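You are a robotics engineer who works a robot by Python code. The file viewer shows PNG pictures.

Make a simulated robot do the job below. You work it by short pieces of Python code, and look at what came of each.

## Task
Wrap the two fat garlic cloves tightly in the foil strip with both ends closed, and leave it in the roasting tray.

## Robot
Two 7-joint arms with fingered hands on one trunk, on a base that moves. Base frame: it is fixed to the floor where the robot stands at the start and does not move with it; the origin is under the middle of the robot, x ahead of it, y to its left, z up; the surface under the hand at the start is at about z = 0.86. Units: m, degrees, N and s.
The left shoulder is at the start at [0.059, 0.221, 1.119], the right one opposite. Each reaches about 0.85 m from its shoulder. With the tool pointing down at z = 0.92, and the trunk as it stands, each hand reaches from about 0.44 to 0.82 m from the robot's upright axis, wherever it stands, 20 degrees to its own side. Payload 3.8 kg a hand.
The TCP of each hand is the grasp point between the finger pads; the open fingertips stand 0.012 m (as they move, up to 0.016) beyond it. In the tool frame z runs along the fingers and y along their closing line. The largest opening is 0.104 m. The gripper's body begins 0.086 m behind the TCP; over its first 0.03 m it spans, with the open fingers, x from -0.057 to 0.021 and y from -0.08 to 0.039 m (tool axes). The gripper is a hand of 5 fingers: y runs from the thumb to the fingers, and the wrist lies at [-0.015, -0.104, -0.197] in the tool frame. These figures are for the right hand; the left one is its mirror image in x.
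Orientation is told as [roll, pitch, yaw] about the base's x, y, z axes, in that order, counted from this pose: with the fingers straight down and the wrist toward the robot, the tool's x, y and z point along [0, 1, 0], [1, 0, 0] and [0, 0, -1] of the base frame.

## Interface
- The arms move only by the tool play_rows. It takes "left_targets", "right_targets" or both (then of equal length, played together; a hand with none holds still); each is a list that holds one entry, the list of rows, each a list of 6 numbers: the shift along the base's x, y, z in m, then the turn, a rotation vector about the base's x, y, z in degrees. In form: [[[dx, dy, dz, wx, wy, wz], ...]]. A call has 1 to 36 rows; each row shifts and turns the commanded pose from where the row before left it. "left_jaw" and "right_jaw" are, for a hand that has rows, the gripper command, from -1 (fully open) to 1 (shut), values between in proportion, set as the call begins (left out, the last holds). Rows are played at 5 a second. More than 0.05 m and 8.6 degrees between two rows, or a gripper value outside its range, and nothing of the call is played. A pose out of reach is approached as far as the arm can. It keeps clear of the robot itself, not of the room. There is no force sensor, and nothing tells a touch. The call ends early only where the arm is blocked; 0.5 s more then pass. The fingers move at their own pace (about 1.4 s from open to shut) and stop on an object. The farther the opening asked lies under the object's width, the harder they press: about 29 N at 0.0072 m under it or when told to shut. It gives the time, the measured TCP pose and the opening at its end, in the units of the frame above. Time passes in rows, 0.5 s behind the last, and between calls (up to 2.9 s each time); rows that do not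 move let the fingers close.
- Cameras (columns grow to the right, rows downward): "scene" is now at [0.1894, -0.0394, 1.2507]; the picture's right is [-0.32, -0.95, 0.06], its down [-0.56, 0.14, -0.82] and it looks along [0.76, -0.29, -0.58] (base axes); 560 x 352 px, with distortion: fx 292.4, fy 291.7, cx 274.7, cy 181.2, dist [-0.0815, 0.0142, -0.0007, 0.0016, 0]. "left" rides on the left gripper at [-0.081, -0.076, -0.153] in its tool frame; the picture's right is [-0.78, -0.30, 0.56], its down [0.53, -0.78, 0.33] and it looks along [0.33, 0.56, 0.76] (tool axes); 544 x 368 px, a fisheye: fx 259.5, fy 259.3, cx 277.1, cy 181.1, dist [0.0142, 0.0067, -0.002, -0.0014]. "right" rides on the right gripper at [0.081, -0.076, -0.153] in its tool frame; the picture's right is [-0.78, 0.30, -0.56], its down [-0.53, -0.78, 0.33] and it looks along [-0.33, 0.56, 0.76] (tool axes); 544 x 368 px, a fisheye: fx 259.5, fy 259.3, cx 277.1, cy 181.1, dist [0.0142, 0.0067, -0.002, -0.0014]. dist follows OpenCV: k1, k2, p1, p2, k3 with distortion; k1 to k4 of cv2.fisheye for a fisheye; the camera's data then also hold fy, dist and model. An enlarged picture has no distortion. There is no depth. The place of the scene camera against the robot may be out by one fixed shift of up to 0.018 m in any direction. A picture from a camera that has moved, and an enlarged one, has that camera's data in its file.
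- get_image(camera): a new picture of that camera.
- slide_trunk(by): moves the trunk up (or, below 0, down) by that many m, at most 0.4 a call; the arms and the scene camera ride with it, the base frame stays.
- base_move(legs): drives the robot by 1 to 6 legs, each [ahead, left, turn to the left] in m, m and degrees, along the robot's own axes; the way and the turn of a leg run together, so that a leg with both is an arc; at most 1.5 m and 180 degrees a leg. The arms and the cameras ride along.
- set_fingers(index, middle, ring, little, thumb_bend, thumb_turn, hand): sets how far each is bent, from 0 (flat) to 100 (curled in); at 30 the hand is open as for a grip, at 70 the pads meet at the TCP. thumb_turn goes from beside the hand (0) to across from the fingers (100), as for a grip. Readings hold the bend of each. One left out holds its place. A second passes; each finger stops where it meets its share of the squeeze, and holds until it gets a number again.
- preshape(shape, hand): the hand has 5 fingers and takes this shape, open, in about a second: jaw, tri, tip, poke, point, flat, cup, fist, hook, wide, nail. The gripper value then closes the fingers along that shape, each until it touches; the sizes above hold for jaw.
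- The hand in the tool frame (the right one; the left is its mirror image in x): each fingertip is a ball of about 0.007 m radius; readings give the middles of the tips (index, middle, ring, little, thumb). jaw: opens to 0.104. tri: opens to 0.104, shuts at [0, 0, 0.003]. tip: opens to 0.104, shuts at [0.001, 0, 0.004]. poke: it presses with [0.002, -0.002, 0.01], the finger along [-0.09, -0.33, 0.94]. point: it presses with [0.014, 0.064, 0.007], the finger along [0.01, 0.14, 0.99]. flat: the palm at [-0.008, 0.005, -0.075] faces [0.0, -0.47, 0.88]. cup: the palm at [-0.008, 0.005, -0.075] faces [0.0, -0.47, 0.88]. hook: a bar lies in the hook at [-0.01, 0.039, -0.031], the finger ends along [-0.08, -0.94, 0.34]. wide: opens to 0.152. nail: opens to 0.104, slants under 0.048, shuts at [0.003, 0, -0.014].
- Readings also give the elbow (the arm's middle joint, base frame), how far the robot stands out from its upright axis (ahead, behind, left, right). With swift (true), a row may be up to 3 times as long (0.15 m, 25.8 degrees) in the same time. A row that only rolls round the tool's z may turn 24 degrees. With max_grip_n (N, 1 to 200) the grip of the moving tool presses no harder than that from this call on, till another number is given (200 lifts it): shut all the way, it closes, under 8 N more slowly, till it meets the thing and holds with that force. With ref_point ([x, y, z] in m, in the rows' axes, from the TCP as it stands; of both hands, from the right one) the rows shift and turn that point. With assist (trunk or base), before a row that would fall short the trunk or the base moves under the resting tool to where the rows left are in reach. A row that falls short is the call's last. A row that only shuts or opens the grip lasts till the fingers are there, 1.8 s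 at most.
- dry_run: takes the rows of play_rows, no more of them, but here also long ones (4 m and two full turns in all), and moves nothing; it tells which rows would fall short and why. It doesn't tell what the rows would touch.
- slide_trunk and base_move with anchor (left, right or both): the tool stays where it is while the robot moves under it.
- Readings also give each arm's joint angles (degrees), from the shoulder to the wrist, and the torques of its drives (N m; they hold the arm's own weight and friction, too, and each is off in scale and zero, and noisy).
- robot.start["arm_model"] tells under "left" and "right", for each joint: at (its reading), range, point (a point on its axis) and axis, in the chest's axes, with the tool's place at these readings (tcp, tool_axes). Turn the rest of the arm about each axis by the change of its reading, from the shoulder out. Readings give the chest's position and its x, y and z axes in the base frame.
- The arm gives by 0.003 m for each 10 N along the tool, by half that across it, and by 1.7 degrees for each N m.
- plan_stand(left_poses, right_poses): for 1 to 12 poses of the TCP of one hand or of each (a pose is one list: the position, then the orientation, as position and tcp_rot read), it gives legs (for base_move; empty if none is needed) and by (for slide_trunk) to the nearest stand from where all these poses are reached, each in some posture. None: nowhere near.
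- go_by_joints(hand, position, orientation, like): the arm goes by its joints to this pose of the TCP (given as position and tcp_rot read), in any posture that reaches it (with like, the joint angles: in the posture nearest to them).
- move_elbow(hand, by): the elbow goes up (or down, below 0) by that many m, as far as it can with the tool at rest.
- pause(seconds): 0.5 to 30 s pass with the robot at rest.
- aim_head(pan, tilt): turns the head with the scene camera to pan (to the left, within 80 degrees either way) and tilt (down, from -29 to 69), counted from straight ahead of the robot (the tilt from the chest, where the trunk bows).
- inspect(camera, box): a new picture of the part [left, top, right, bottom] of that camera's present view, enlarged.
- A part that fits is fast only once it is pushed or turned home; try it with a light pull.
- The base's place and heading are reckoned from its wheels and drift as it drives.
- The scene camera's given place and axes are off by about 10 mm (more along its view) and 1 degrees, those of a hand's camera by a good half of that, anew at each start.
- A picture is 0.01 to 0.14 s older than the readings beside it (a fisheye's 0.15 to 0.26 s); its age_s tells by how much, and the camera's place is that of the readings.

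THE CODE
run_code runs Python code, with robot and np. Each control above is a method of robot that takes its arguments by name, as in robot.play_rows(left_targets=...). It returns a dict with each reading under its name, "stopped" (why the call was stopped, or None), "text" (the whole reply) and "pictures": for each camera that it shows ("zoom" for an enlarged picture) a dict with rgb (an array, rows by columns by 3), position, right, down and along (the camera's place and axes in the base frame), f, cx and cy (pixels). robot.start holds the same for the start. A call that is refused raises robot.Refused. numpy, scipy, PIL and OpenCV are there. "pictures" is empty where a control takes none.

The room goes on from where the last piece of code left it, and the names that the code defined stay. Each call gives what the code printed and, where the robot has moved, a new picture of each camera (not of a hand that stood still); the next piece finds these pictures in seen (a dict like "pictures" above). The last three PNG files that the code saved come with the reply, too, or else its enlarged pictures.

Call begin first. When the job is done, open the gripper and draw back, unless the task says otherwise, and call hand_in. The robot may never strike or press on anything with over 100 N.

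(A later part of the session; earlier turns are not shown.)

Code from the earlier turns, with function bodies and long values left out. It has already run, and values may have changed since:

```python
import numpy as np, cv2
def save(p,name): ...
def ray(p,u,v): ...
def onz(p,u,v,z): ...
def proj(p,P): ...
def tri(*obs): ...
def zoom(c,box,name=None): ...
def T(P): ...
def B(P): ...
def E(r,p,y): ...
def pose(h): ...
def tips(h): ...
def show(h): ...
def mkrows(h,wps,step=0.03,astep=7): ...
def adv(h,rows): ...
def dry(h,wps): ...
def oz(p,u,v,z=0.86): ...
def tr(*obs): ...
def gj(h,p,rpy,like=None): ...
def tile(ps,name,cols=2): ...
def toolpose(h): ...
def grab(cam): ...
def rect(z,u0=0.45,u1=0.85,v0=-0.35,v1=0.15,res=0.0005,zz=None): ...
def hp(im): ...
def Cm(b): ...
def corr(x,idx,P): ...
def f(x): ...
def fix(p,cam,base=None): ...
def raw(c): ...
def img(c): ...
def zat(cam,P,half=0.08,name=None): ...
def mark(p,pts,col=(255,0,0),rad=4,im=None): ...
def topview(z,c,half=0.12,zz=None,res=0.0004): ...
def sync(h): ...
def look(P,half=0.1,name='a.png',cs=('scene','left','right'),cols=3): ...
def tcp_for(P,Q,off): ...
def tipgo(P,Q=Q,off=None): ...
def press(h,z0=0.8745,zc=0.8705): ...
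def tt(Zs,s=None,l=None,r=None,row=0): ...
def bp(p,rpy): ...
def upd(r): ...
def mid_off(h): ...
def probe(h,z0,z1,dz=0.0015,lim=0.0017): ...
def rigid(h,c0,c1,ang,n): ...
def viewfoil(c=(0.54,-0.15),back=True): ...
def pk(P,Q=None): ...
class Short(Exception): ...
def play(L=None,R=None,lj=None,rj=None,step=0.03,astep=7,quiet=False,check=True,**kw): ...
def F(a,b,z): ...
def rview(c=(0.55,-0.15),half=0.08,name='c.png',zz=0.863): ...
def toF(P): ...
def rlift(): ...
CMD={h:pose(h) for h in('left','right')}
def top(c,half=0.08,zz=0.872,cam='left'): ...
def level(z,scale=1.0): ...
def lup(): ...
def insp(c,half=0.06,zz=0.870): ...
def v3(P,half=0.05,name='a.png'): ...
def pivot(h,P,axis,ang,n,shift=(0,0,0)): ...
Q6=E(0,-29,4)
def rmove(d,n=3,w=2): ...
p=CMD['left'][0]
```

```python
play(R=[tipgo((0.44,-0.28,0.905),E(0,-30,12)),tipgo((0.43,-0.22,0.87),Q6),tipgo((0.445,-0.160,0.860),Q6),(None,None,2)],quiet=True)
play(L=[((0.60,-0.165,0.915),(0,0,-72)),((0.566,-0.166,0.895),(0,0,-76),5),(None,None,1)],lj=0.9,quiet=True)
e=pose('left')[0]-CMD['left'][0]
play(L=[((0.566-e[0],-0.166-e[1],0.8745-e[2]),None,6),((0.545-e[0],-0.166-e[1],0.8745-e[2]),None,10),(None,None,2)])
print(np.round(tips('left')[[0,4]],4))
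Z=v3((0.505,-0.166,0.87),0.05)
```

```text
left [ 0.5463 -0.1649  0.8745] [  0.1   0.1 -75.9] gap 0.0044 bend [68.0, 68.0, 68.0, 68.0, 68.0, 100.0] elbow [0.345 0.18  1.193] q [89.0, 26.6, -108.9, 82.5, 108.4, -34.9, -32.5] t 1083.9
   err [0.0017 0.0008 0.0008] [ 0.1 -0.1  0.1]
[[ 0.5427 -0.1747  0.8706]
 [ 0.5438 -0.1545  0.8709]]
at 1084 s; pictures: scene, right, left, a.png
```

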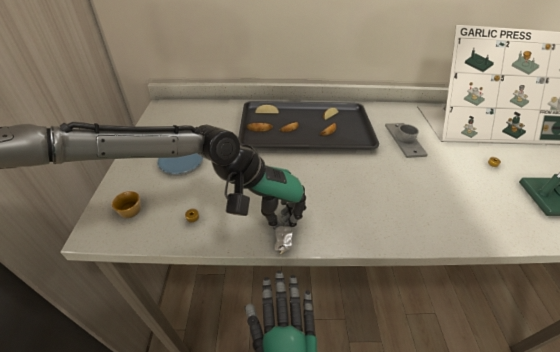

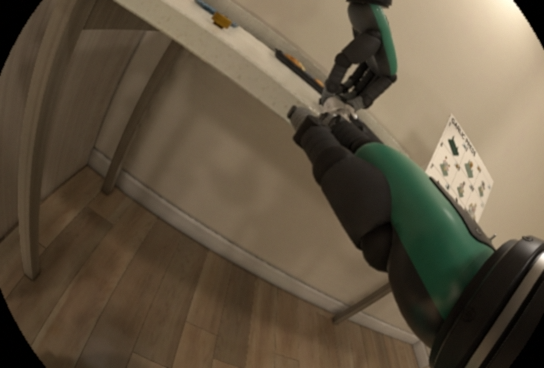

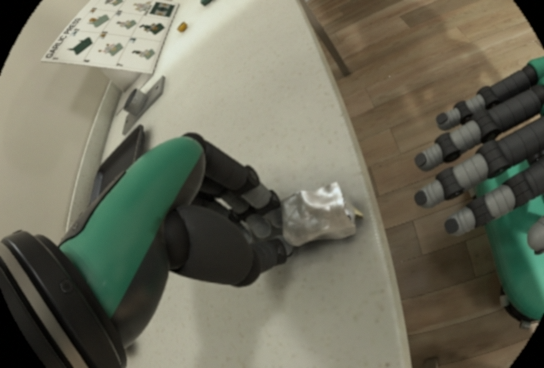

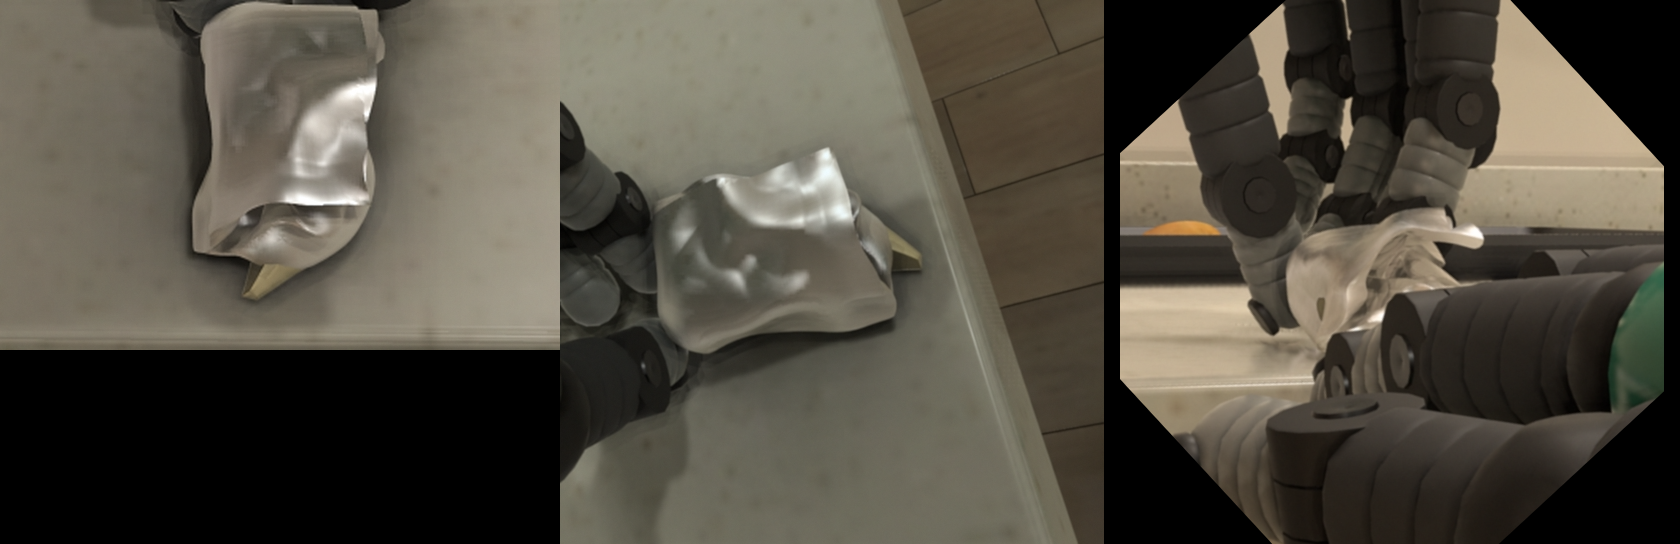

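```python
print(oz(Z['left'],920-560,266,0.8625))
p=CMD['left'][0]
play(L=[(p+[-0.022,0,0],None,11),(None,None,2)])
Z=v3((0.475,-0.163,0.868),0.04)
print(np.round(tips('right')[1],4))
```

```text
[ 0.4855 -0.1598  0.8625]
left [ 0.5234 -0.1646  0.8737] [  0.1   0.1 -75.9] gap 0.0044 bend [68.0, 68.0, 68.0, 68.0, 68.0, 100.0] elbow [0.34  0.188 1.206] q [91.9, 28.3, -112.8, 88.9, 105.9, -31.5, -27.1] t 1090.2
   err [ 0.0007  0.0012 -0.    ] [ 0.1 -0.1  0.1]
[ 0.4434 -0.1589  0.8596]
at 1090 s; pictures: scene, left, a.png
```

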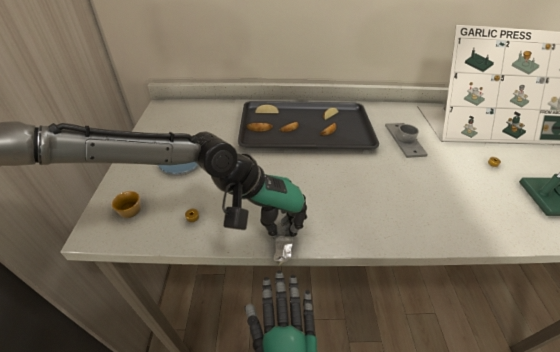

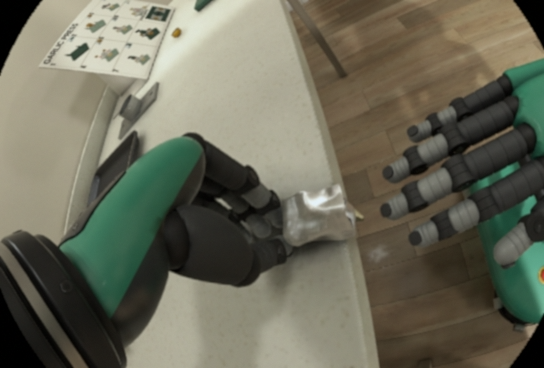

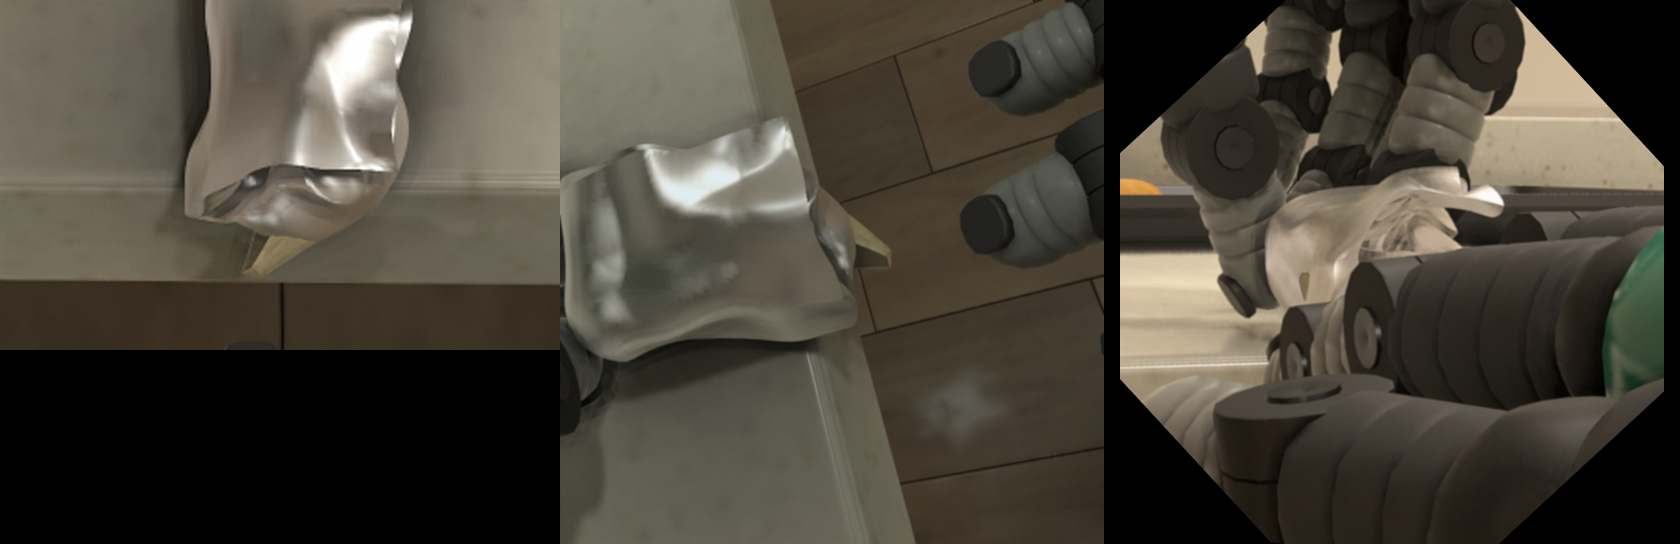

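```python
d=np.array([0.455,-0.1572,0.860])-tips('right')[1]; rmove(d,4,1)
rmove((0.005,-0.0005,0),4,1)
v3((0.485,-0.165,0.868),0.04,'b.png')
rmove((0.004,-0.001,0),4,1)
Z=v3((0.485,-0.165,0.868),0.04)
```

```text
R mid [ 0.4564 -0.1581  0.8611]
R mid [ 0.4603 -0.1583  0.8587]
R mid [ 0.4669 -0.162   0.8614]
at 1095 s; pictures: scene, right, b.png, a.png
```

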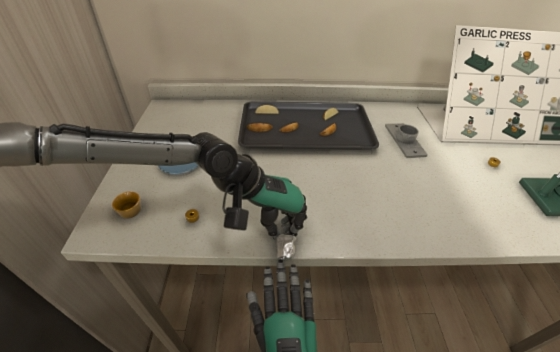

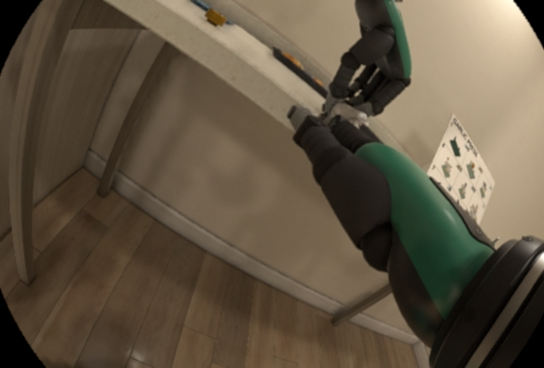

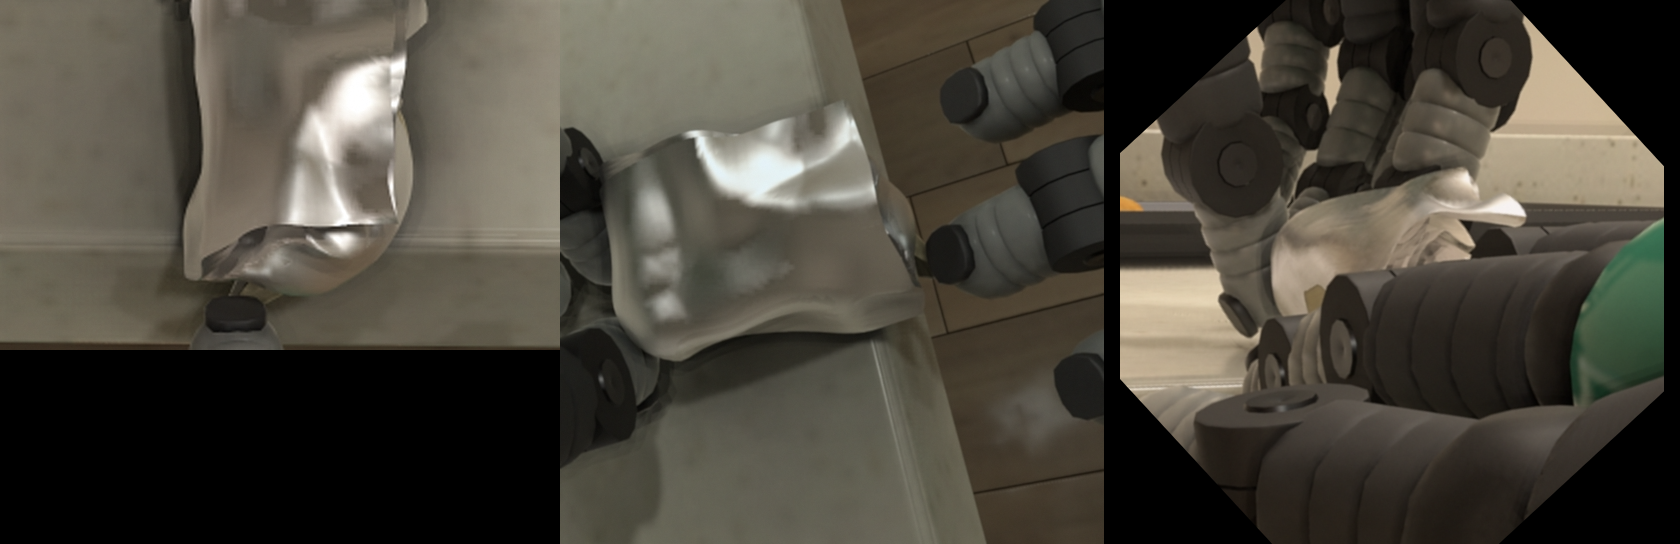

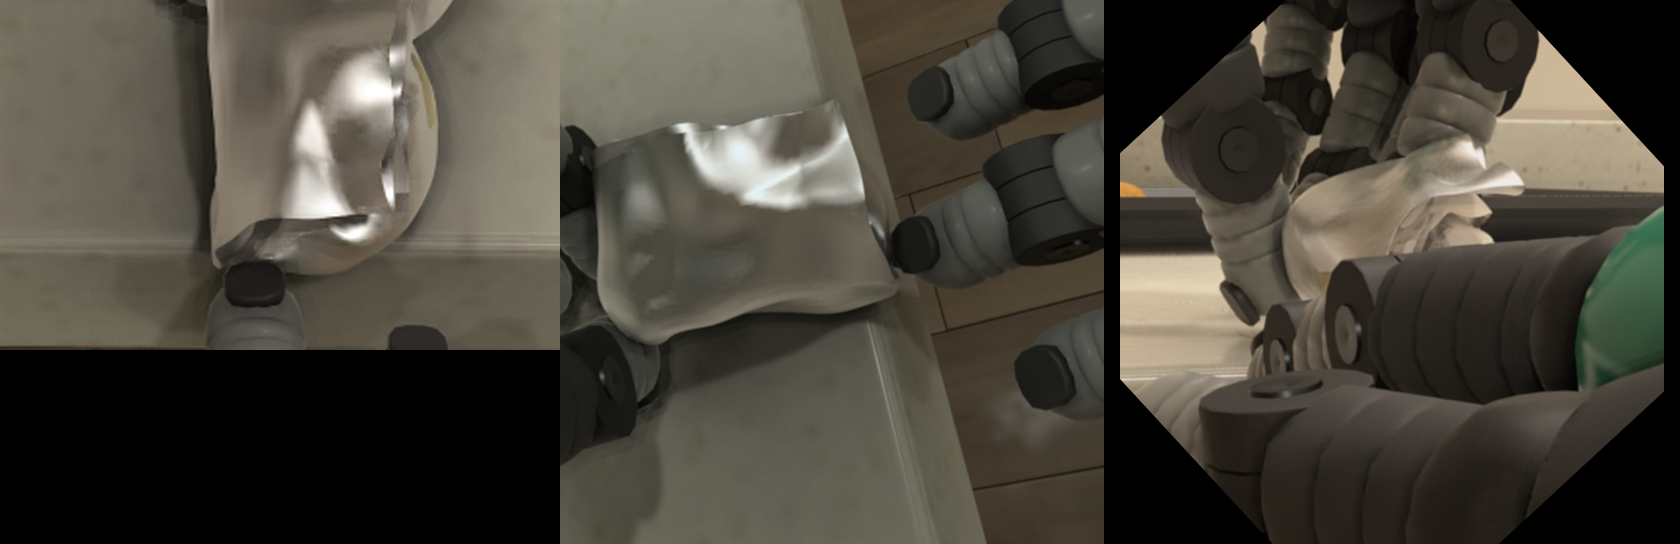

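```python
p=CMD['left'][0]
play(L=[(p+[0.012,0,0.0],None,5),(p+[0.03,0,0.02],None,3),((0.58,-0.16,0.925),(0,0,-68)),((0.605,-0.16,0.925),(0,0,-55)),(None,None,1)],quiet=True)
rmove((-0.025,0,-0.002),5,1)
play(R=[tipgo((0.43,-0.24,0.865),Q6),tipgo((0.44,-0.28,0.895),E(0,-30,12)),tipgo((0.50,-0.30,0.89),E(0,-30,25)),(None,None,2)],quiet=True)
Z=insp((0.495,-0.168),0.035)
```

```text
R mid [ 0.4393 -0.16    0.8596]
at 1101 s; pictures: scene, right, left, a.png
```

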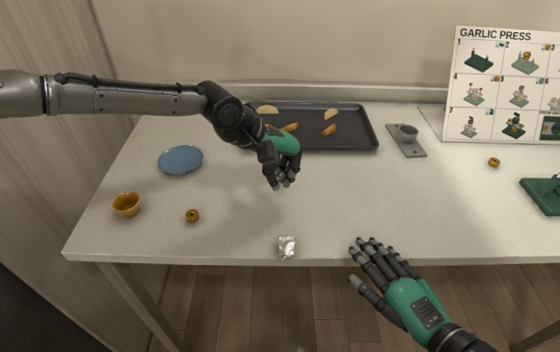

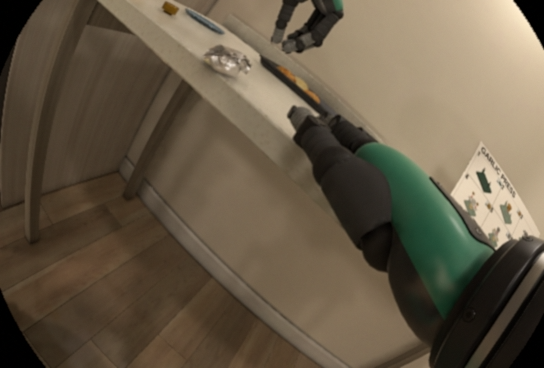

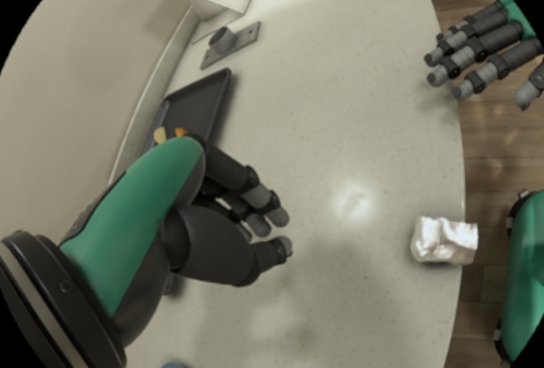

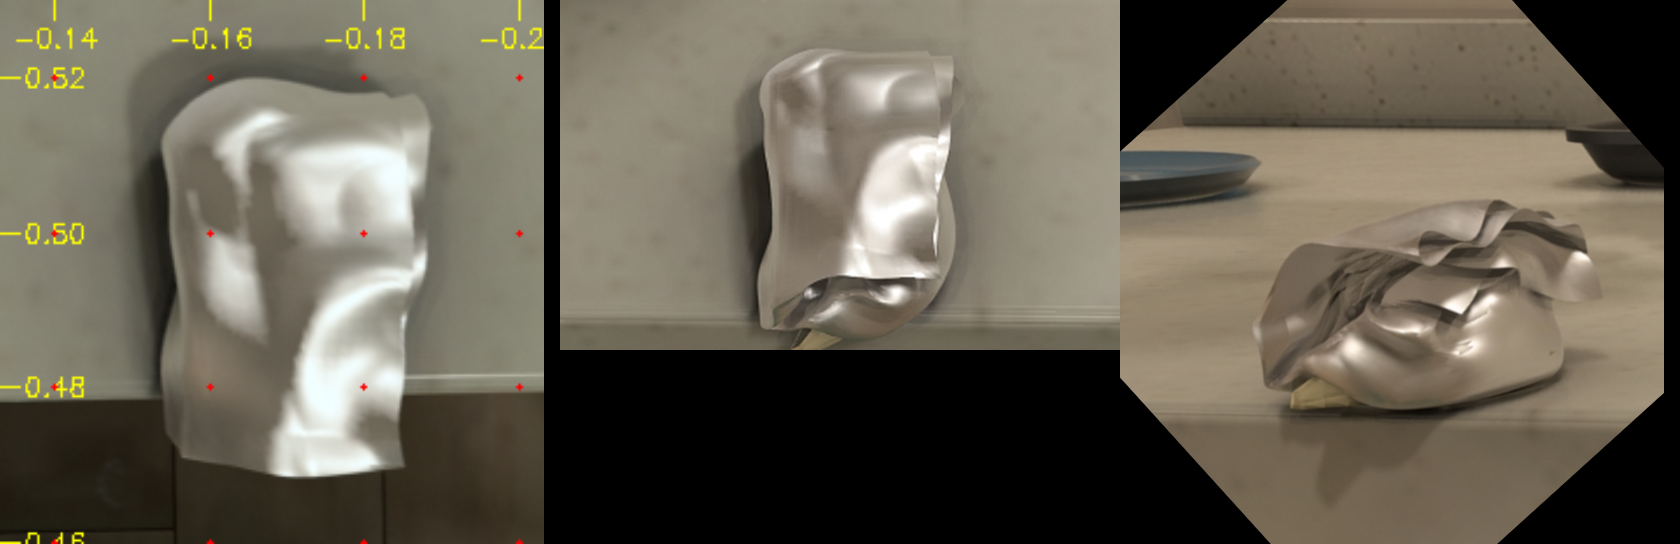

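```python
play(R=[tipgo((0.44,-0.28,0.895),E(0,-30,12)),tipgo((0.43,-0.22,0.865),Q6),tipgo((0.445,-0.160,0.857),Q6),(None,None,2)],quiet=True)
play(L=[((0.57,-0.168,0.915),(0,0,-72)),((0.536,-0.169,0.895),(0,0,-76),5),(None,None,1)],lj=0.9,quiet=True)
e=pose('left')[0]-CMD['left'][0]
play(L=[((0.536-e[0],-0.169-e[1],0.8745-e[2]),None,6),((0.521-e[0],-0.169-e[1],0.8745-e[2]),None,8),(None,None,2)])
print(np.round(tips('left')[[0,4]],4))
d=np.array([0.456,-0.161,0.8575])-tips('right')[1]; rmove(d,4,2)
Z=v3((0.482,-0.167,0.868),0.04)
```

```text
left [ 0.5219 -0.1691  0.8761] [  0.    0.2 -75.9] gap 0.0044 bend [68.0, 68.0, 68.0, 68.0, 68.0, 100.0] elbow [0.34  0.188 1.206] q [91.3, 27.9, -112.2, 88.8, 104.6, -31.7, -25.8] t 1109.4
   err [0.0008 0.0014 0.0018] [0.2 0.  0.1]
[[ 0.5183 -0.1789  0.8722]
 [ 0.5194 -0.1587  0.8725]]
R mid [ 0.4555 -0.1627  0.8578]
at 1111 s; pictures: scene, right, left, a.png
```

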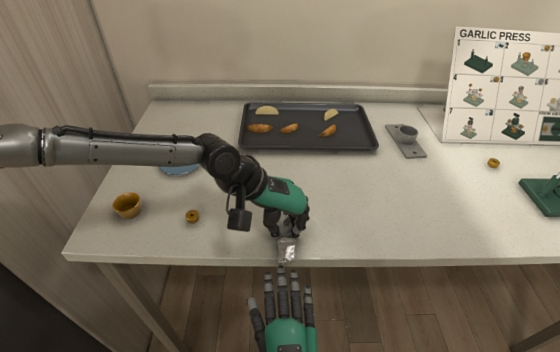

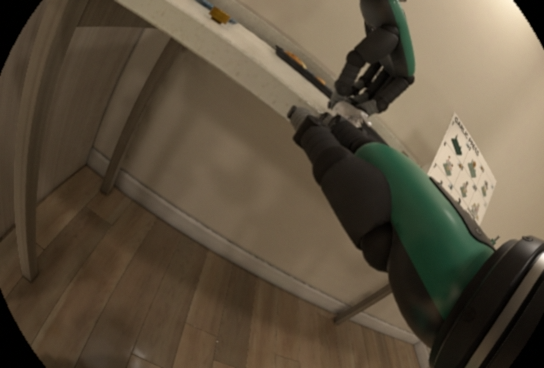

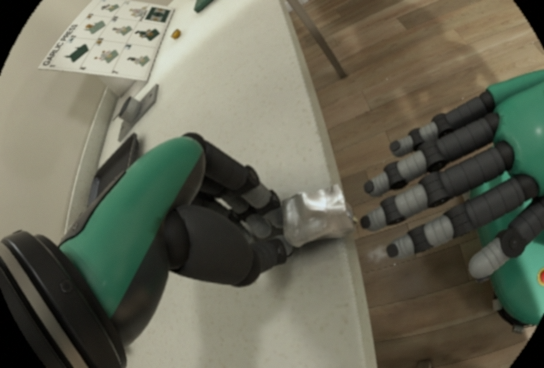

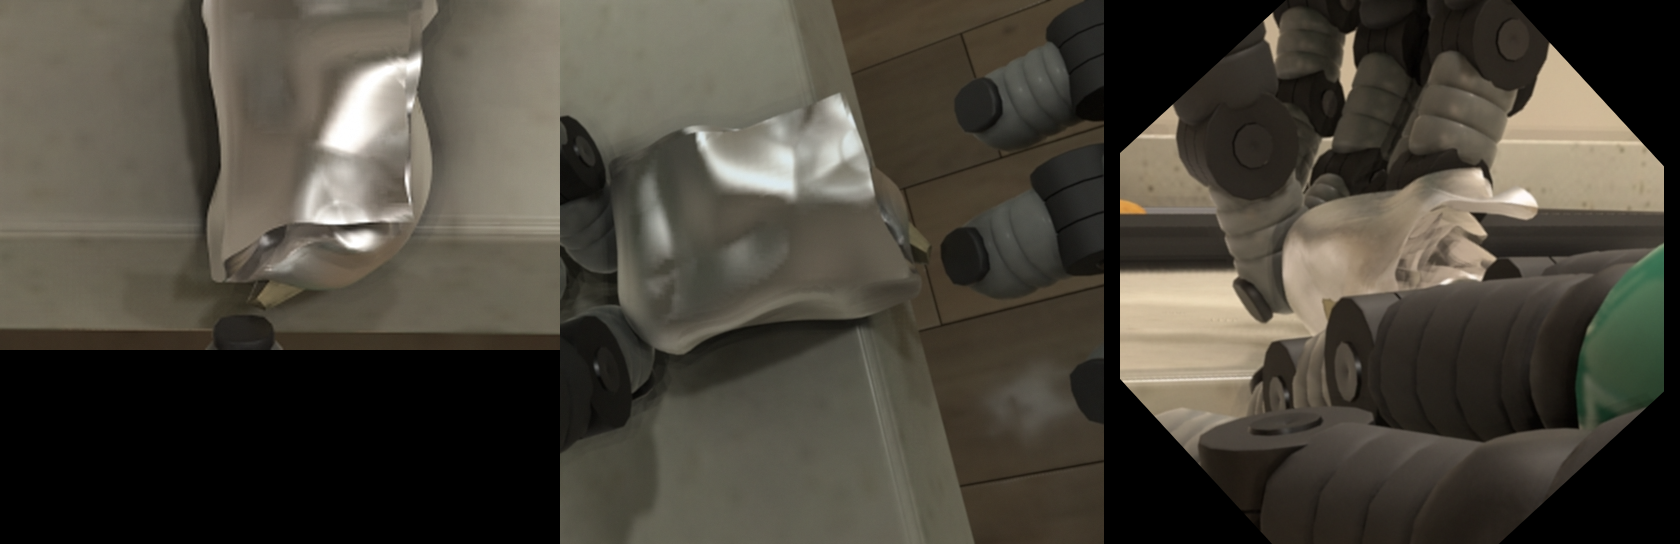

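```python
rmove((0.0065,-0.0005,0),5,2)
v3((0.485,-0.167,0.868),0.04,'b.png')
rmove((0.004,-0.0005,0),4,2)
Z=v3((0.485,-0.167,0.868),0.04)
```

```text
R mid [ 0.4632 -0.1626  0.8579]
R mid [ 0.4672 -0.1627  0.8573]
at 1115 s; pictures: scene, right, b.png, a.png
```

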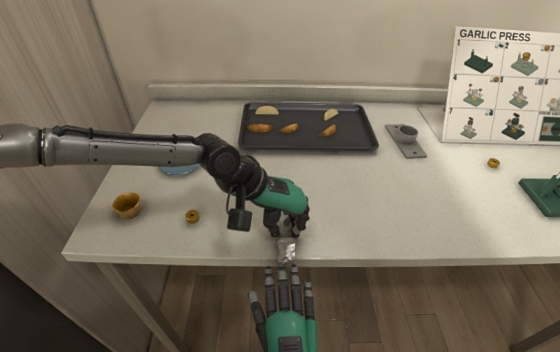

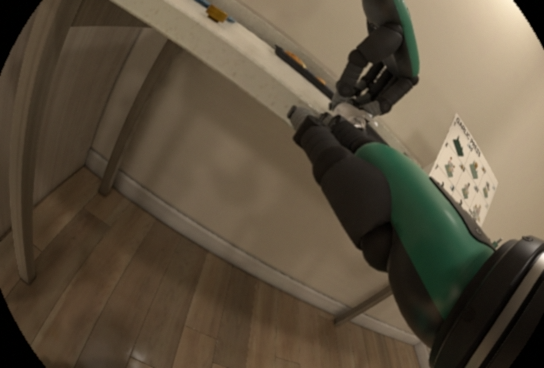

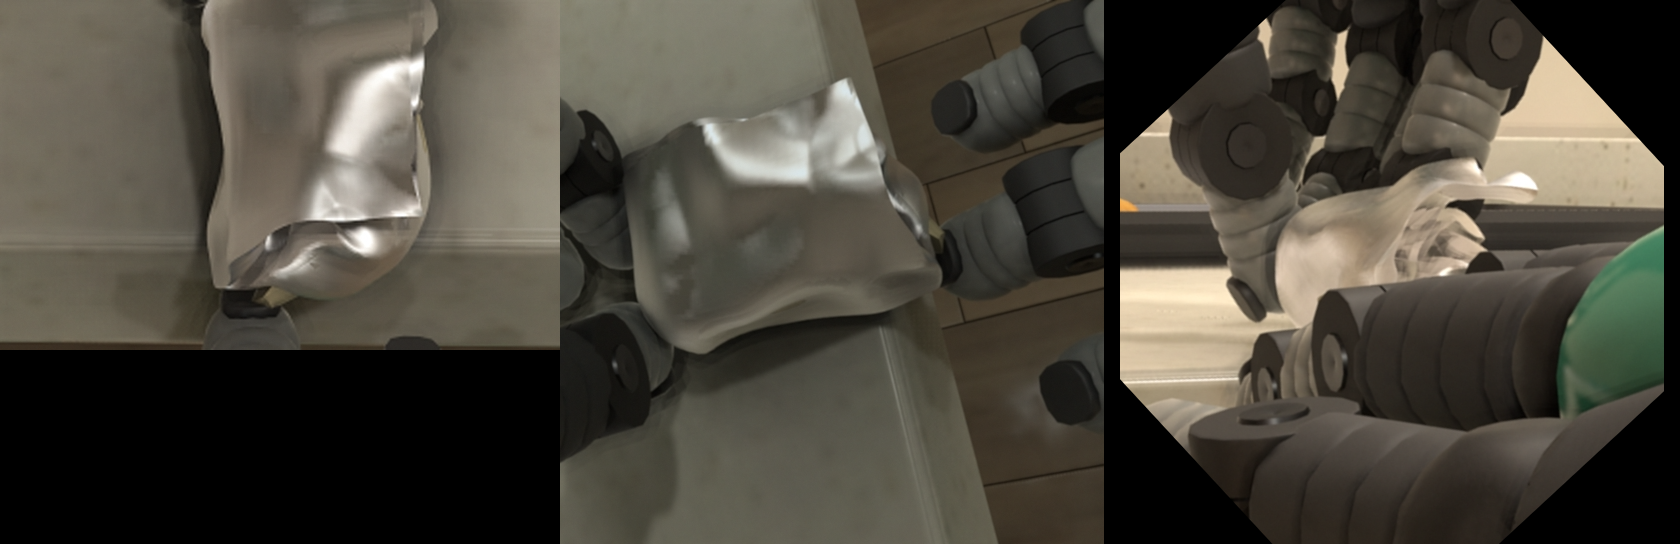

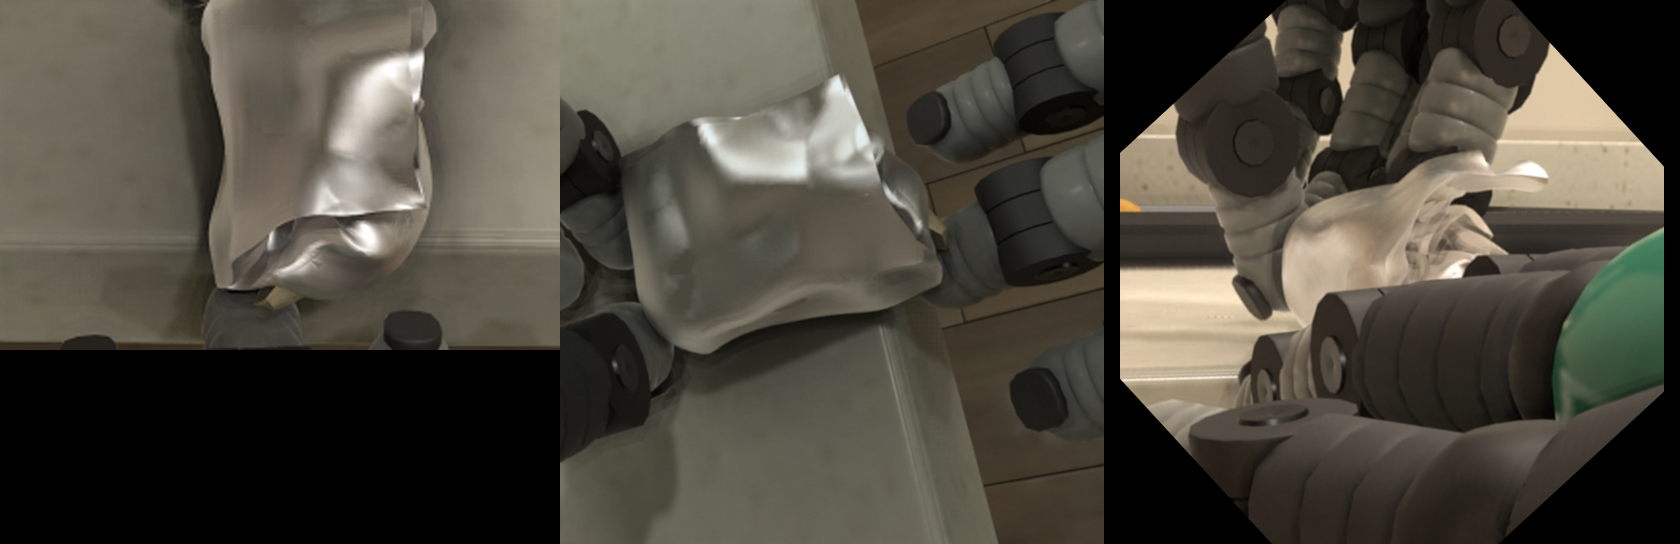

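```python
rmove((-0.004,0,-0.007),5,1)
Q8=E(0,-33,6)
v_par=-0.171
play(R=[tipgo((0.463,v_par+0.0118,0.850),Q8)+(6,),(None,None,2)])
t=tips('right'); print(np.round(t,4))
d=np.array([0.4685-t[1,0],v_par-t[[1,2],1].mean(),0.8505-t[1,2]]); rmove(d,4,2)
print(np.round(tips('right'),4))
Z=v3((0.475,-0.17,0.865),0.055)
```

```text
R mid [ 0.4646 -0.1626  0.8497]
right [ 0.3829 -0.1581  0.7752] [  0.1 -32.8   5.8] gap 0.0959 bend [0.0, 0.0, 0.0, 4.0, 70.0, 0.0] elbow [-0.019 -0.439  0.954] q [-19.0, 17.5, -45.9, 110.5, -73.5, -43.7, 79.7] t 1117.8
   err [-0.0014 -0.0006  0.0001] [ 0.1  0.2 -0.1]
[[ 0.449  -0.1389  0.8474]
 [ 0.4614 -0.1609  0.8498]
 [ 0.455  -0.1837  0.848 ]
 [ 0.431  -0.2071  0.8416]
 [ 0.4004 -0.1168  0.8452]]
R mid [ 0.468  -0.1606  0.8509]
[[ 0.4556 -0.1386  0.8485]
 [ 0.468  -0.1606  0.8509]
 [ 0.4616 -0.1834  0.8491]
 [ 0.4376 -0.2068  0.8427]
 [ 0.4069 -0.1165  0.8463]]
at 1120 s; pictures: scene, right, a.png
```

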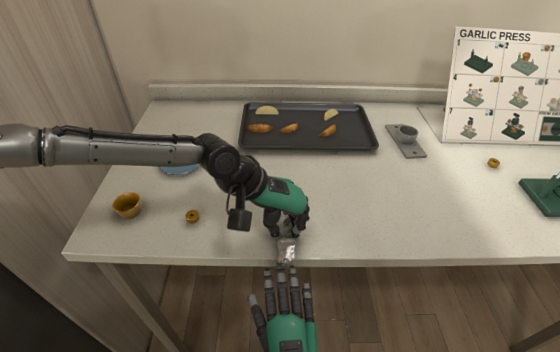

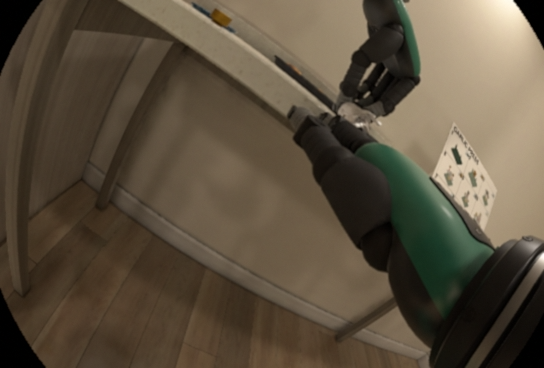

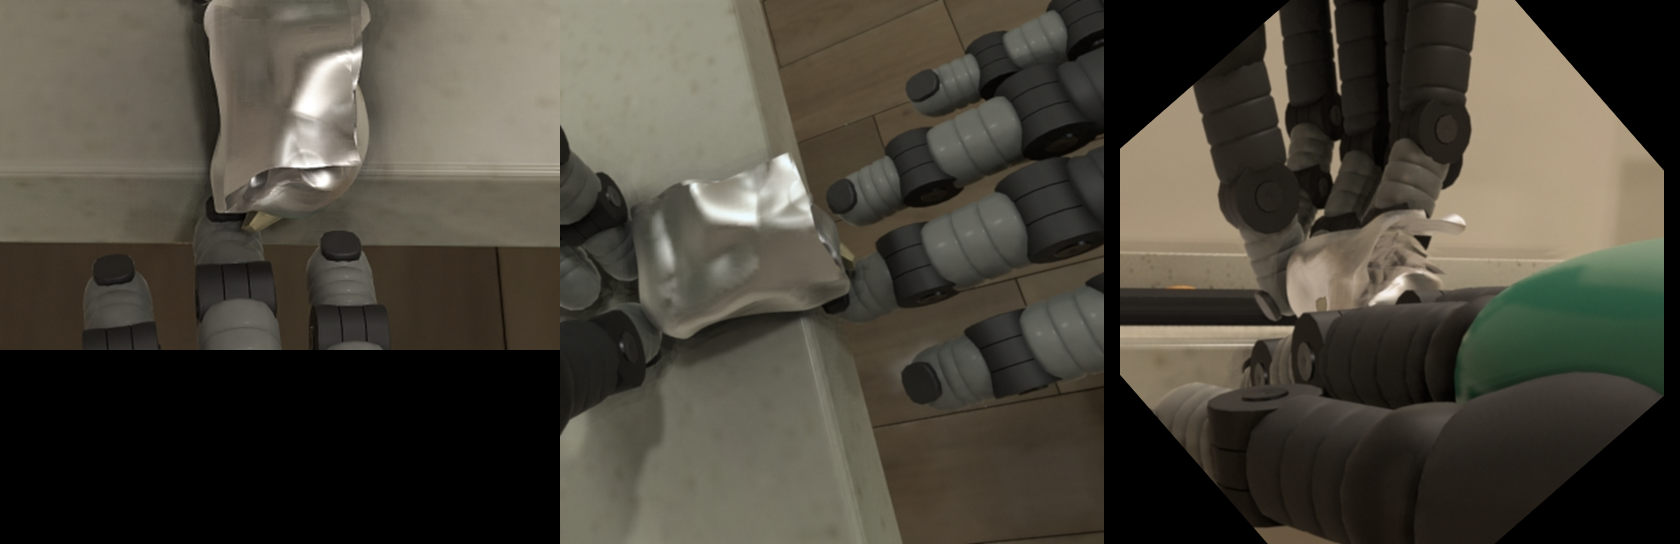

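```python
Q8=E(0,-32,13)
P=tips('right')[1]+(CMD['right'][0]-pose('right')[0])
pR,RR=CMD['right']; dR=Q8*RR.inv()
play(R=[(P+dR.apply(pR-P)+[-0.001,0.0005,0],Q8,4),(None,None,2)],quiet=True)
t=tips('right'); print(np.round(t,4))
d=np.array([0.469-t[1,0],-0.1705-t[[1,2],1].mean(),0.851-t[1,2]]); rmove(d,3,2)
p=CMD['left'][0]
play(L=[(p+[-0.018,0,0],None,12),(None,None,2)])
Z=v3((0.47,-0.17,0.868),0.05)
```

```text
[[ 0.451  -0.1384  0.8504]
 [ 0.4661 -0.1587  0.8527]
 [ 0.4626 -0.1821  0.8509]
 [ 0.4438 -0.2083  0.846 ]
 [ 0.3999 -0.1227  0.8487]]
R mid [ 0.472  -0.1566  0.8482]
left [ 0.504  -0.1679  0.8758] [  0.    0.2 -75.9] gap 0.0044 bend [68.0, 68.0, 68.0, 68.0, 68.0, 100.0] elbow [0.34  0.192 1.212] q [92.7, 29.1, -114.1, 93.3, 100.9, -29.9, -20.9] t 1125.5
   err [0.0009 0.0026 0.0015] [0.2 0.  0.1]
at 1126 s; pictures: scene, right, left, a.png
```

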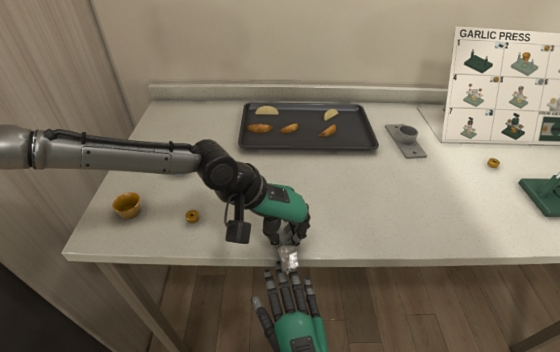

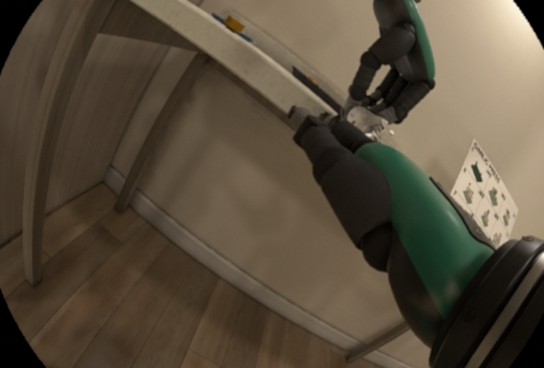

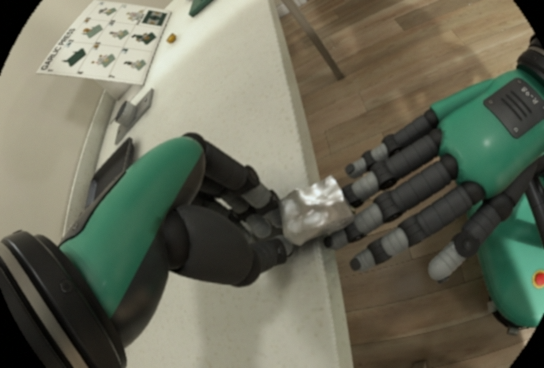

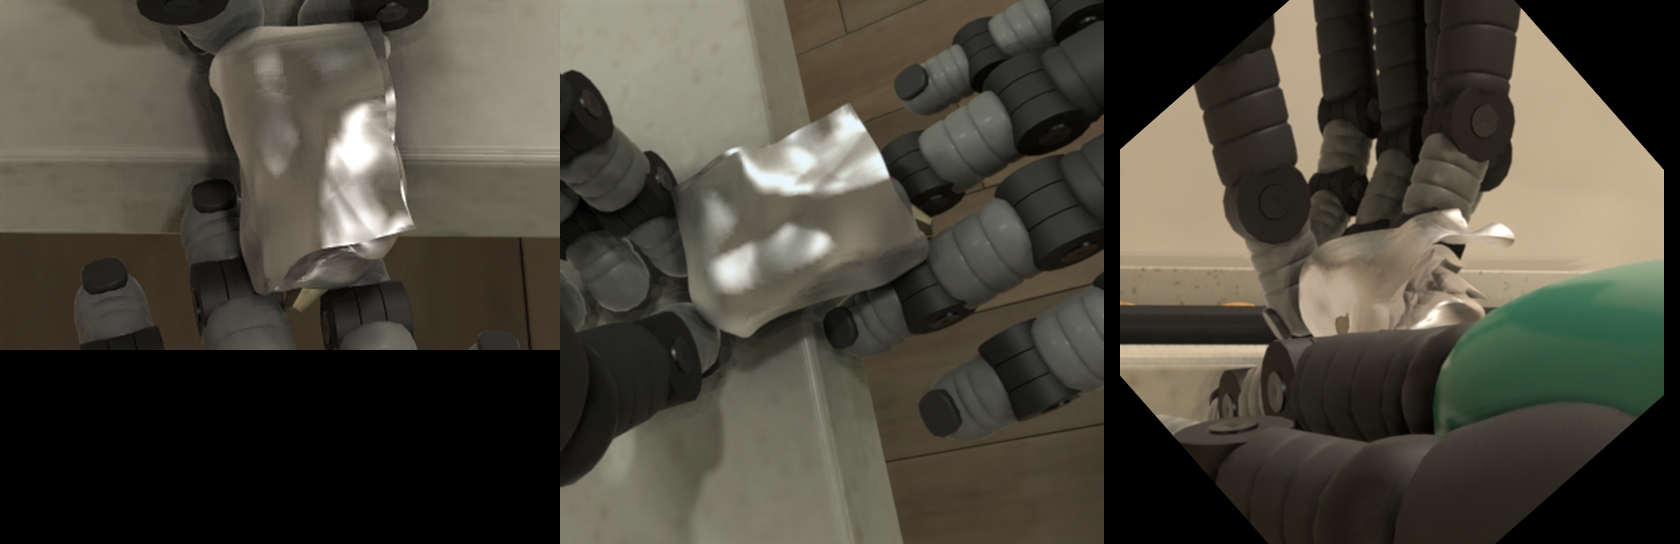

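```python
rmove((-0.0015,-0.001,0.001),2,1)
p,R=CMD['left']
play(L=[(p+[-0.012,-0.003,-0.001],E(0,0,8)*R,10),(None,None,2)])
print(np.round(tips('left')[[0,4]],4)); print(np.round(tips('right')[[1,2]],4))
Z=v3((0.462,-0.172,0.866),0.05)
```

```text
R mid [ 0.4703 -0.1611  0.8485]
left [ 0.4916 -0.1713  0.8737] [  0.    0.  -67.9] gap 0.0044 bend [68.0, 68.0, 68.0, 68.0, 68.0, 100.0] elbow [0.34  0.188 1.233] q [98.6, 28.1, -121.6, 99.3, 87.0, -23.6, 4.0] t 1129.1
   err [0.0005 0.0023 0.0004] [-0.  -0.   0.1]
[[ 0.4893 -0.1815  0.8698]
 [ 0.4876 -0.1613  0.8701]]
[[ 0.4702 -0.161   0.8484]
 [ 0.4656 -0.1836  0.8474]]
at 1129 s; pictures: scene, left, a.png
```

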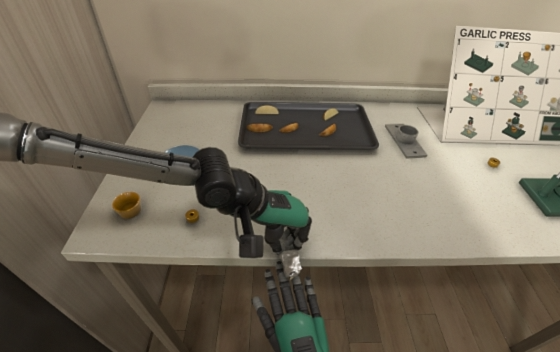

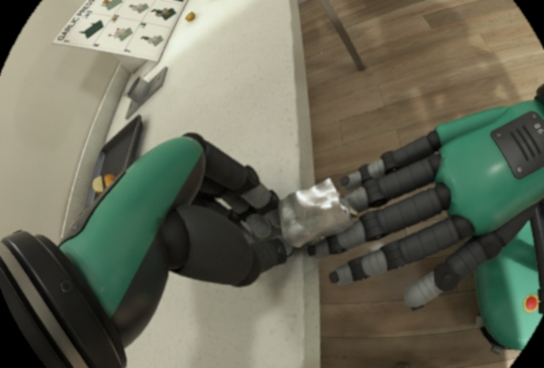

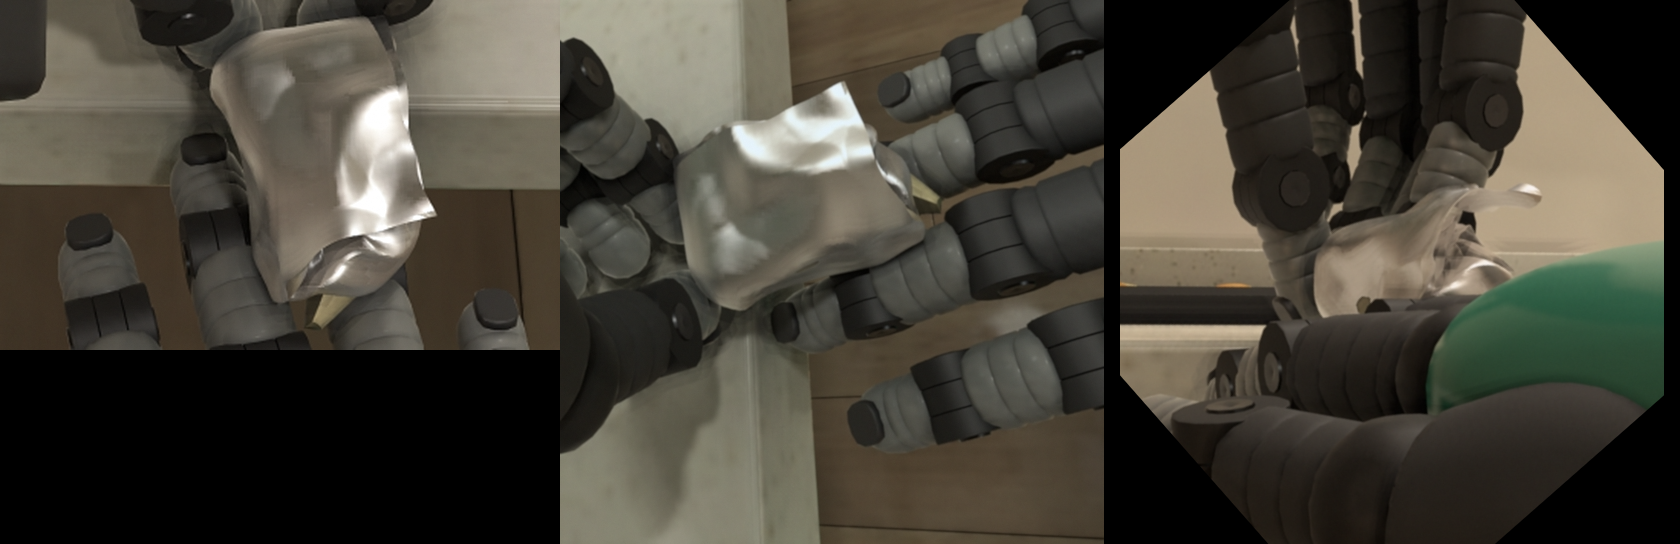

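```python
p=CMD['left'][0]
play(L=[(p+[-0.002,-0.0005,0],None,2),(p+[0.012,0.002,0.003],None,5),(None,None,1)],quiet=True)
rmove((-0.001,0,0.008),6,1)
v3((0.462,-0.175,0.87),0.05,'b.png')
p=CMD['left'][0]
play(L=[(p+[0.02,0.0,0.03],None,5),(None,None,1)],quiet=True)
rmove((0,0,0.018),8,1)
Z=v3((0.462,-0.175,0.89),0.05)
```

```text
R mid [ 0.4686 -0.162   0.8572]
R mid [ 0.4698 -0.1607  0.8754]
at 1136 s; pictures: scene, right, left, b.png, a.png
```

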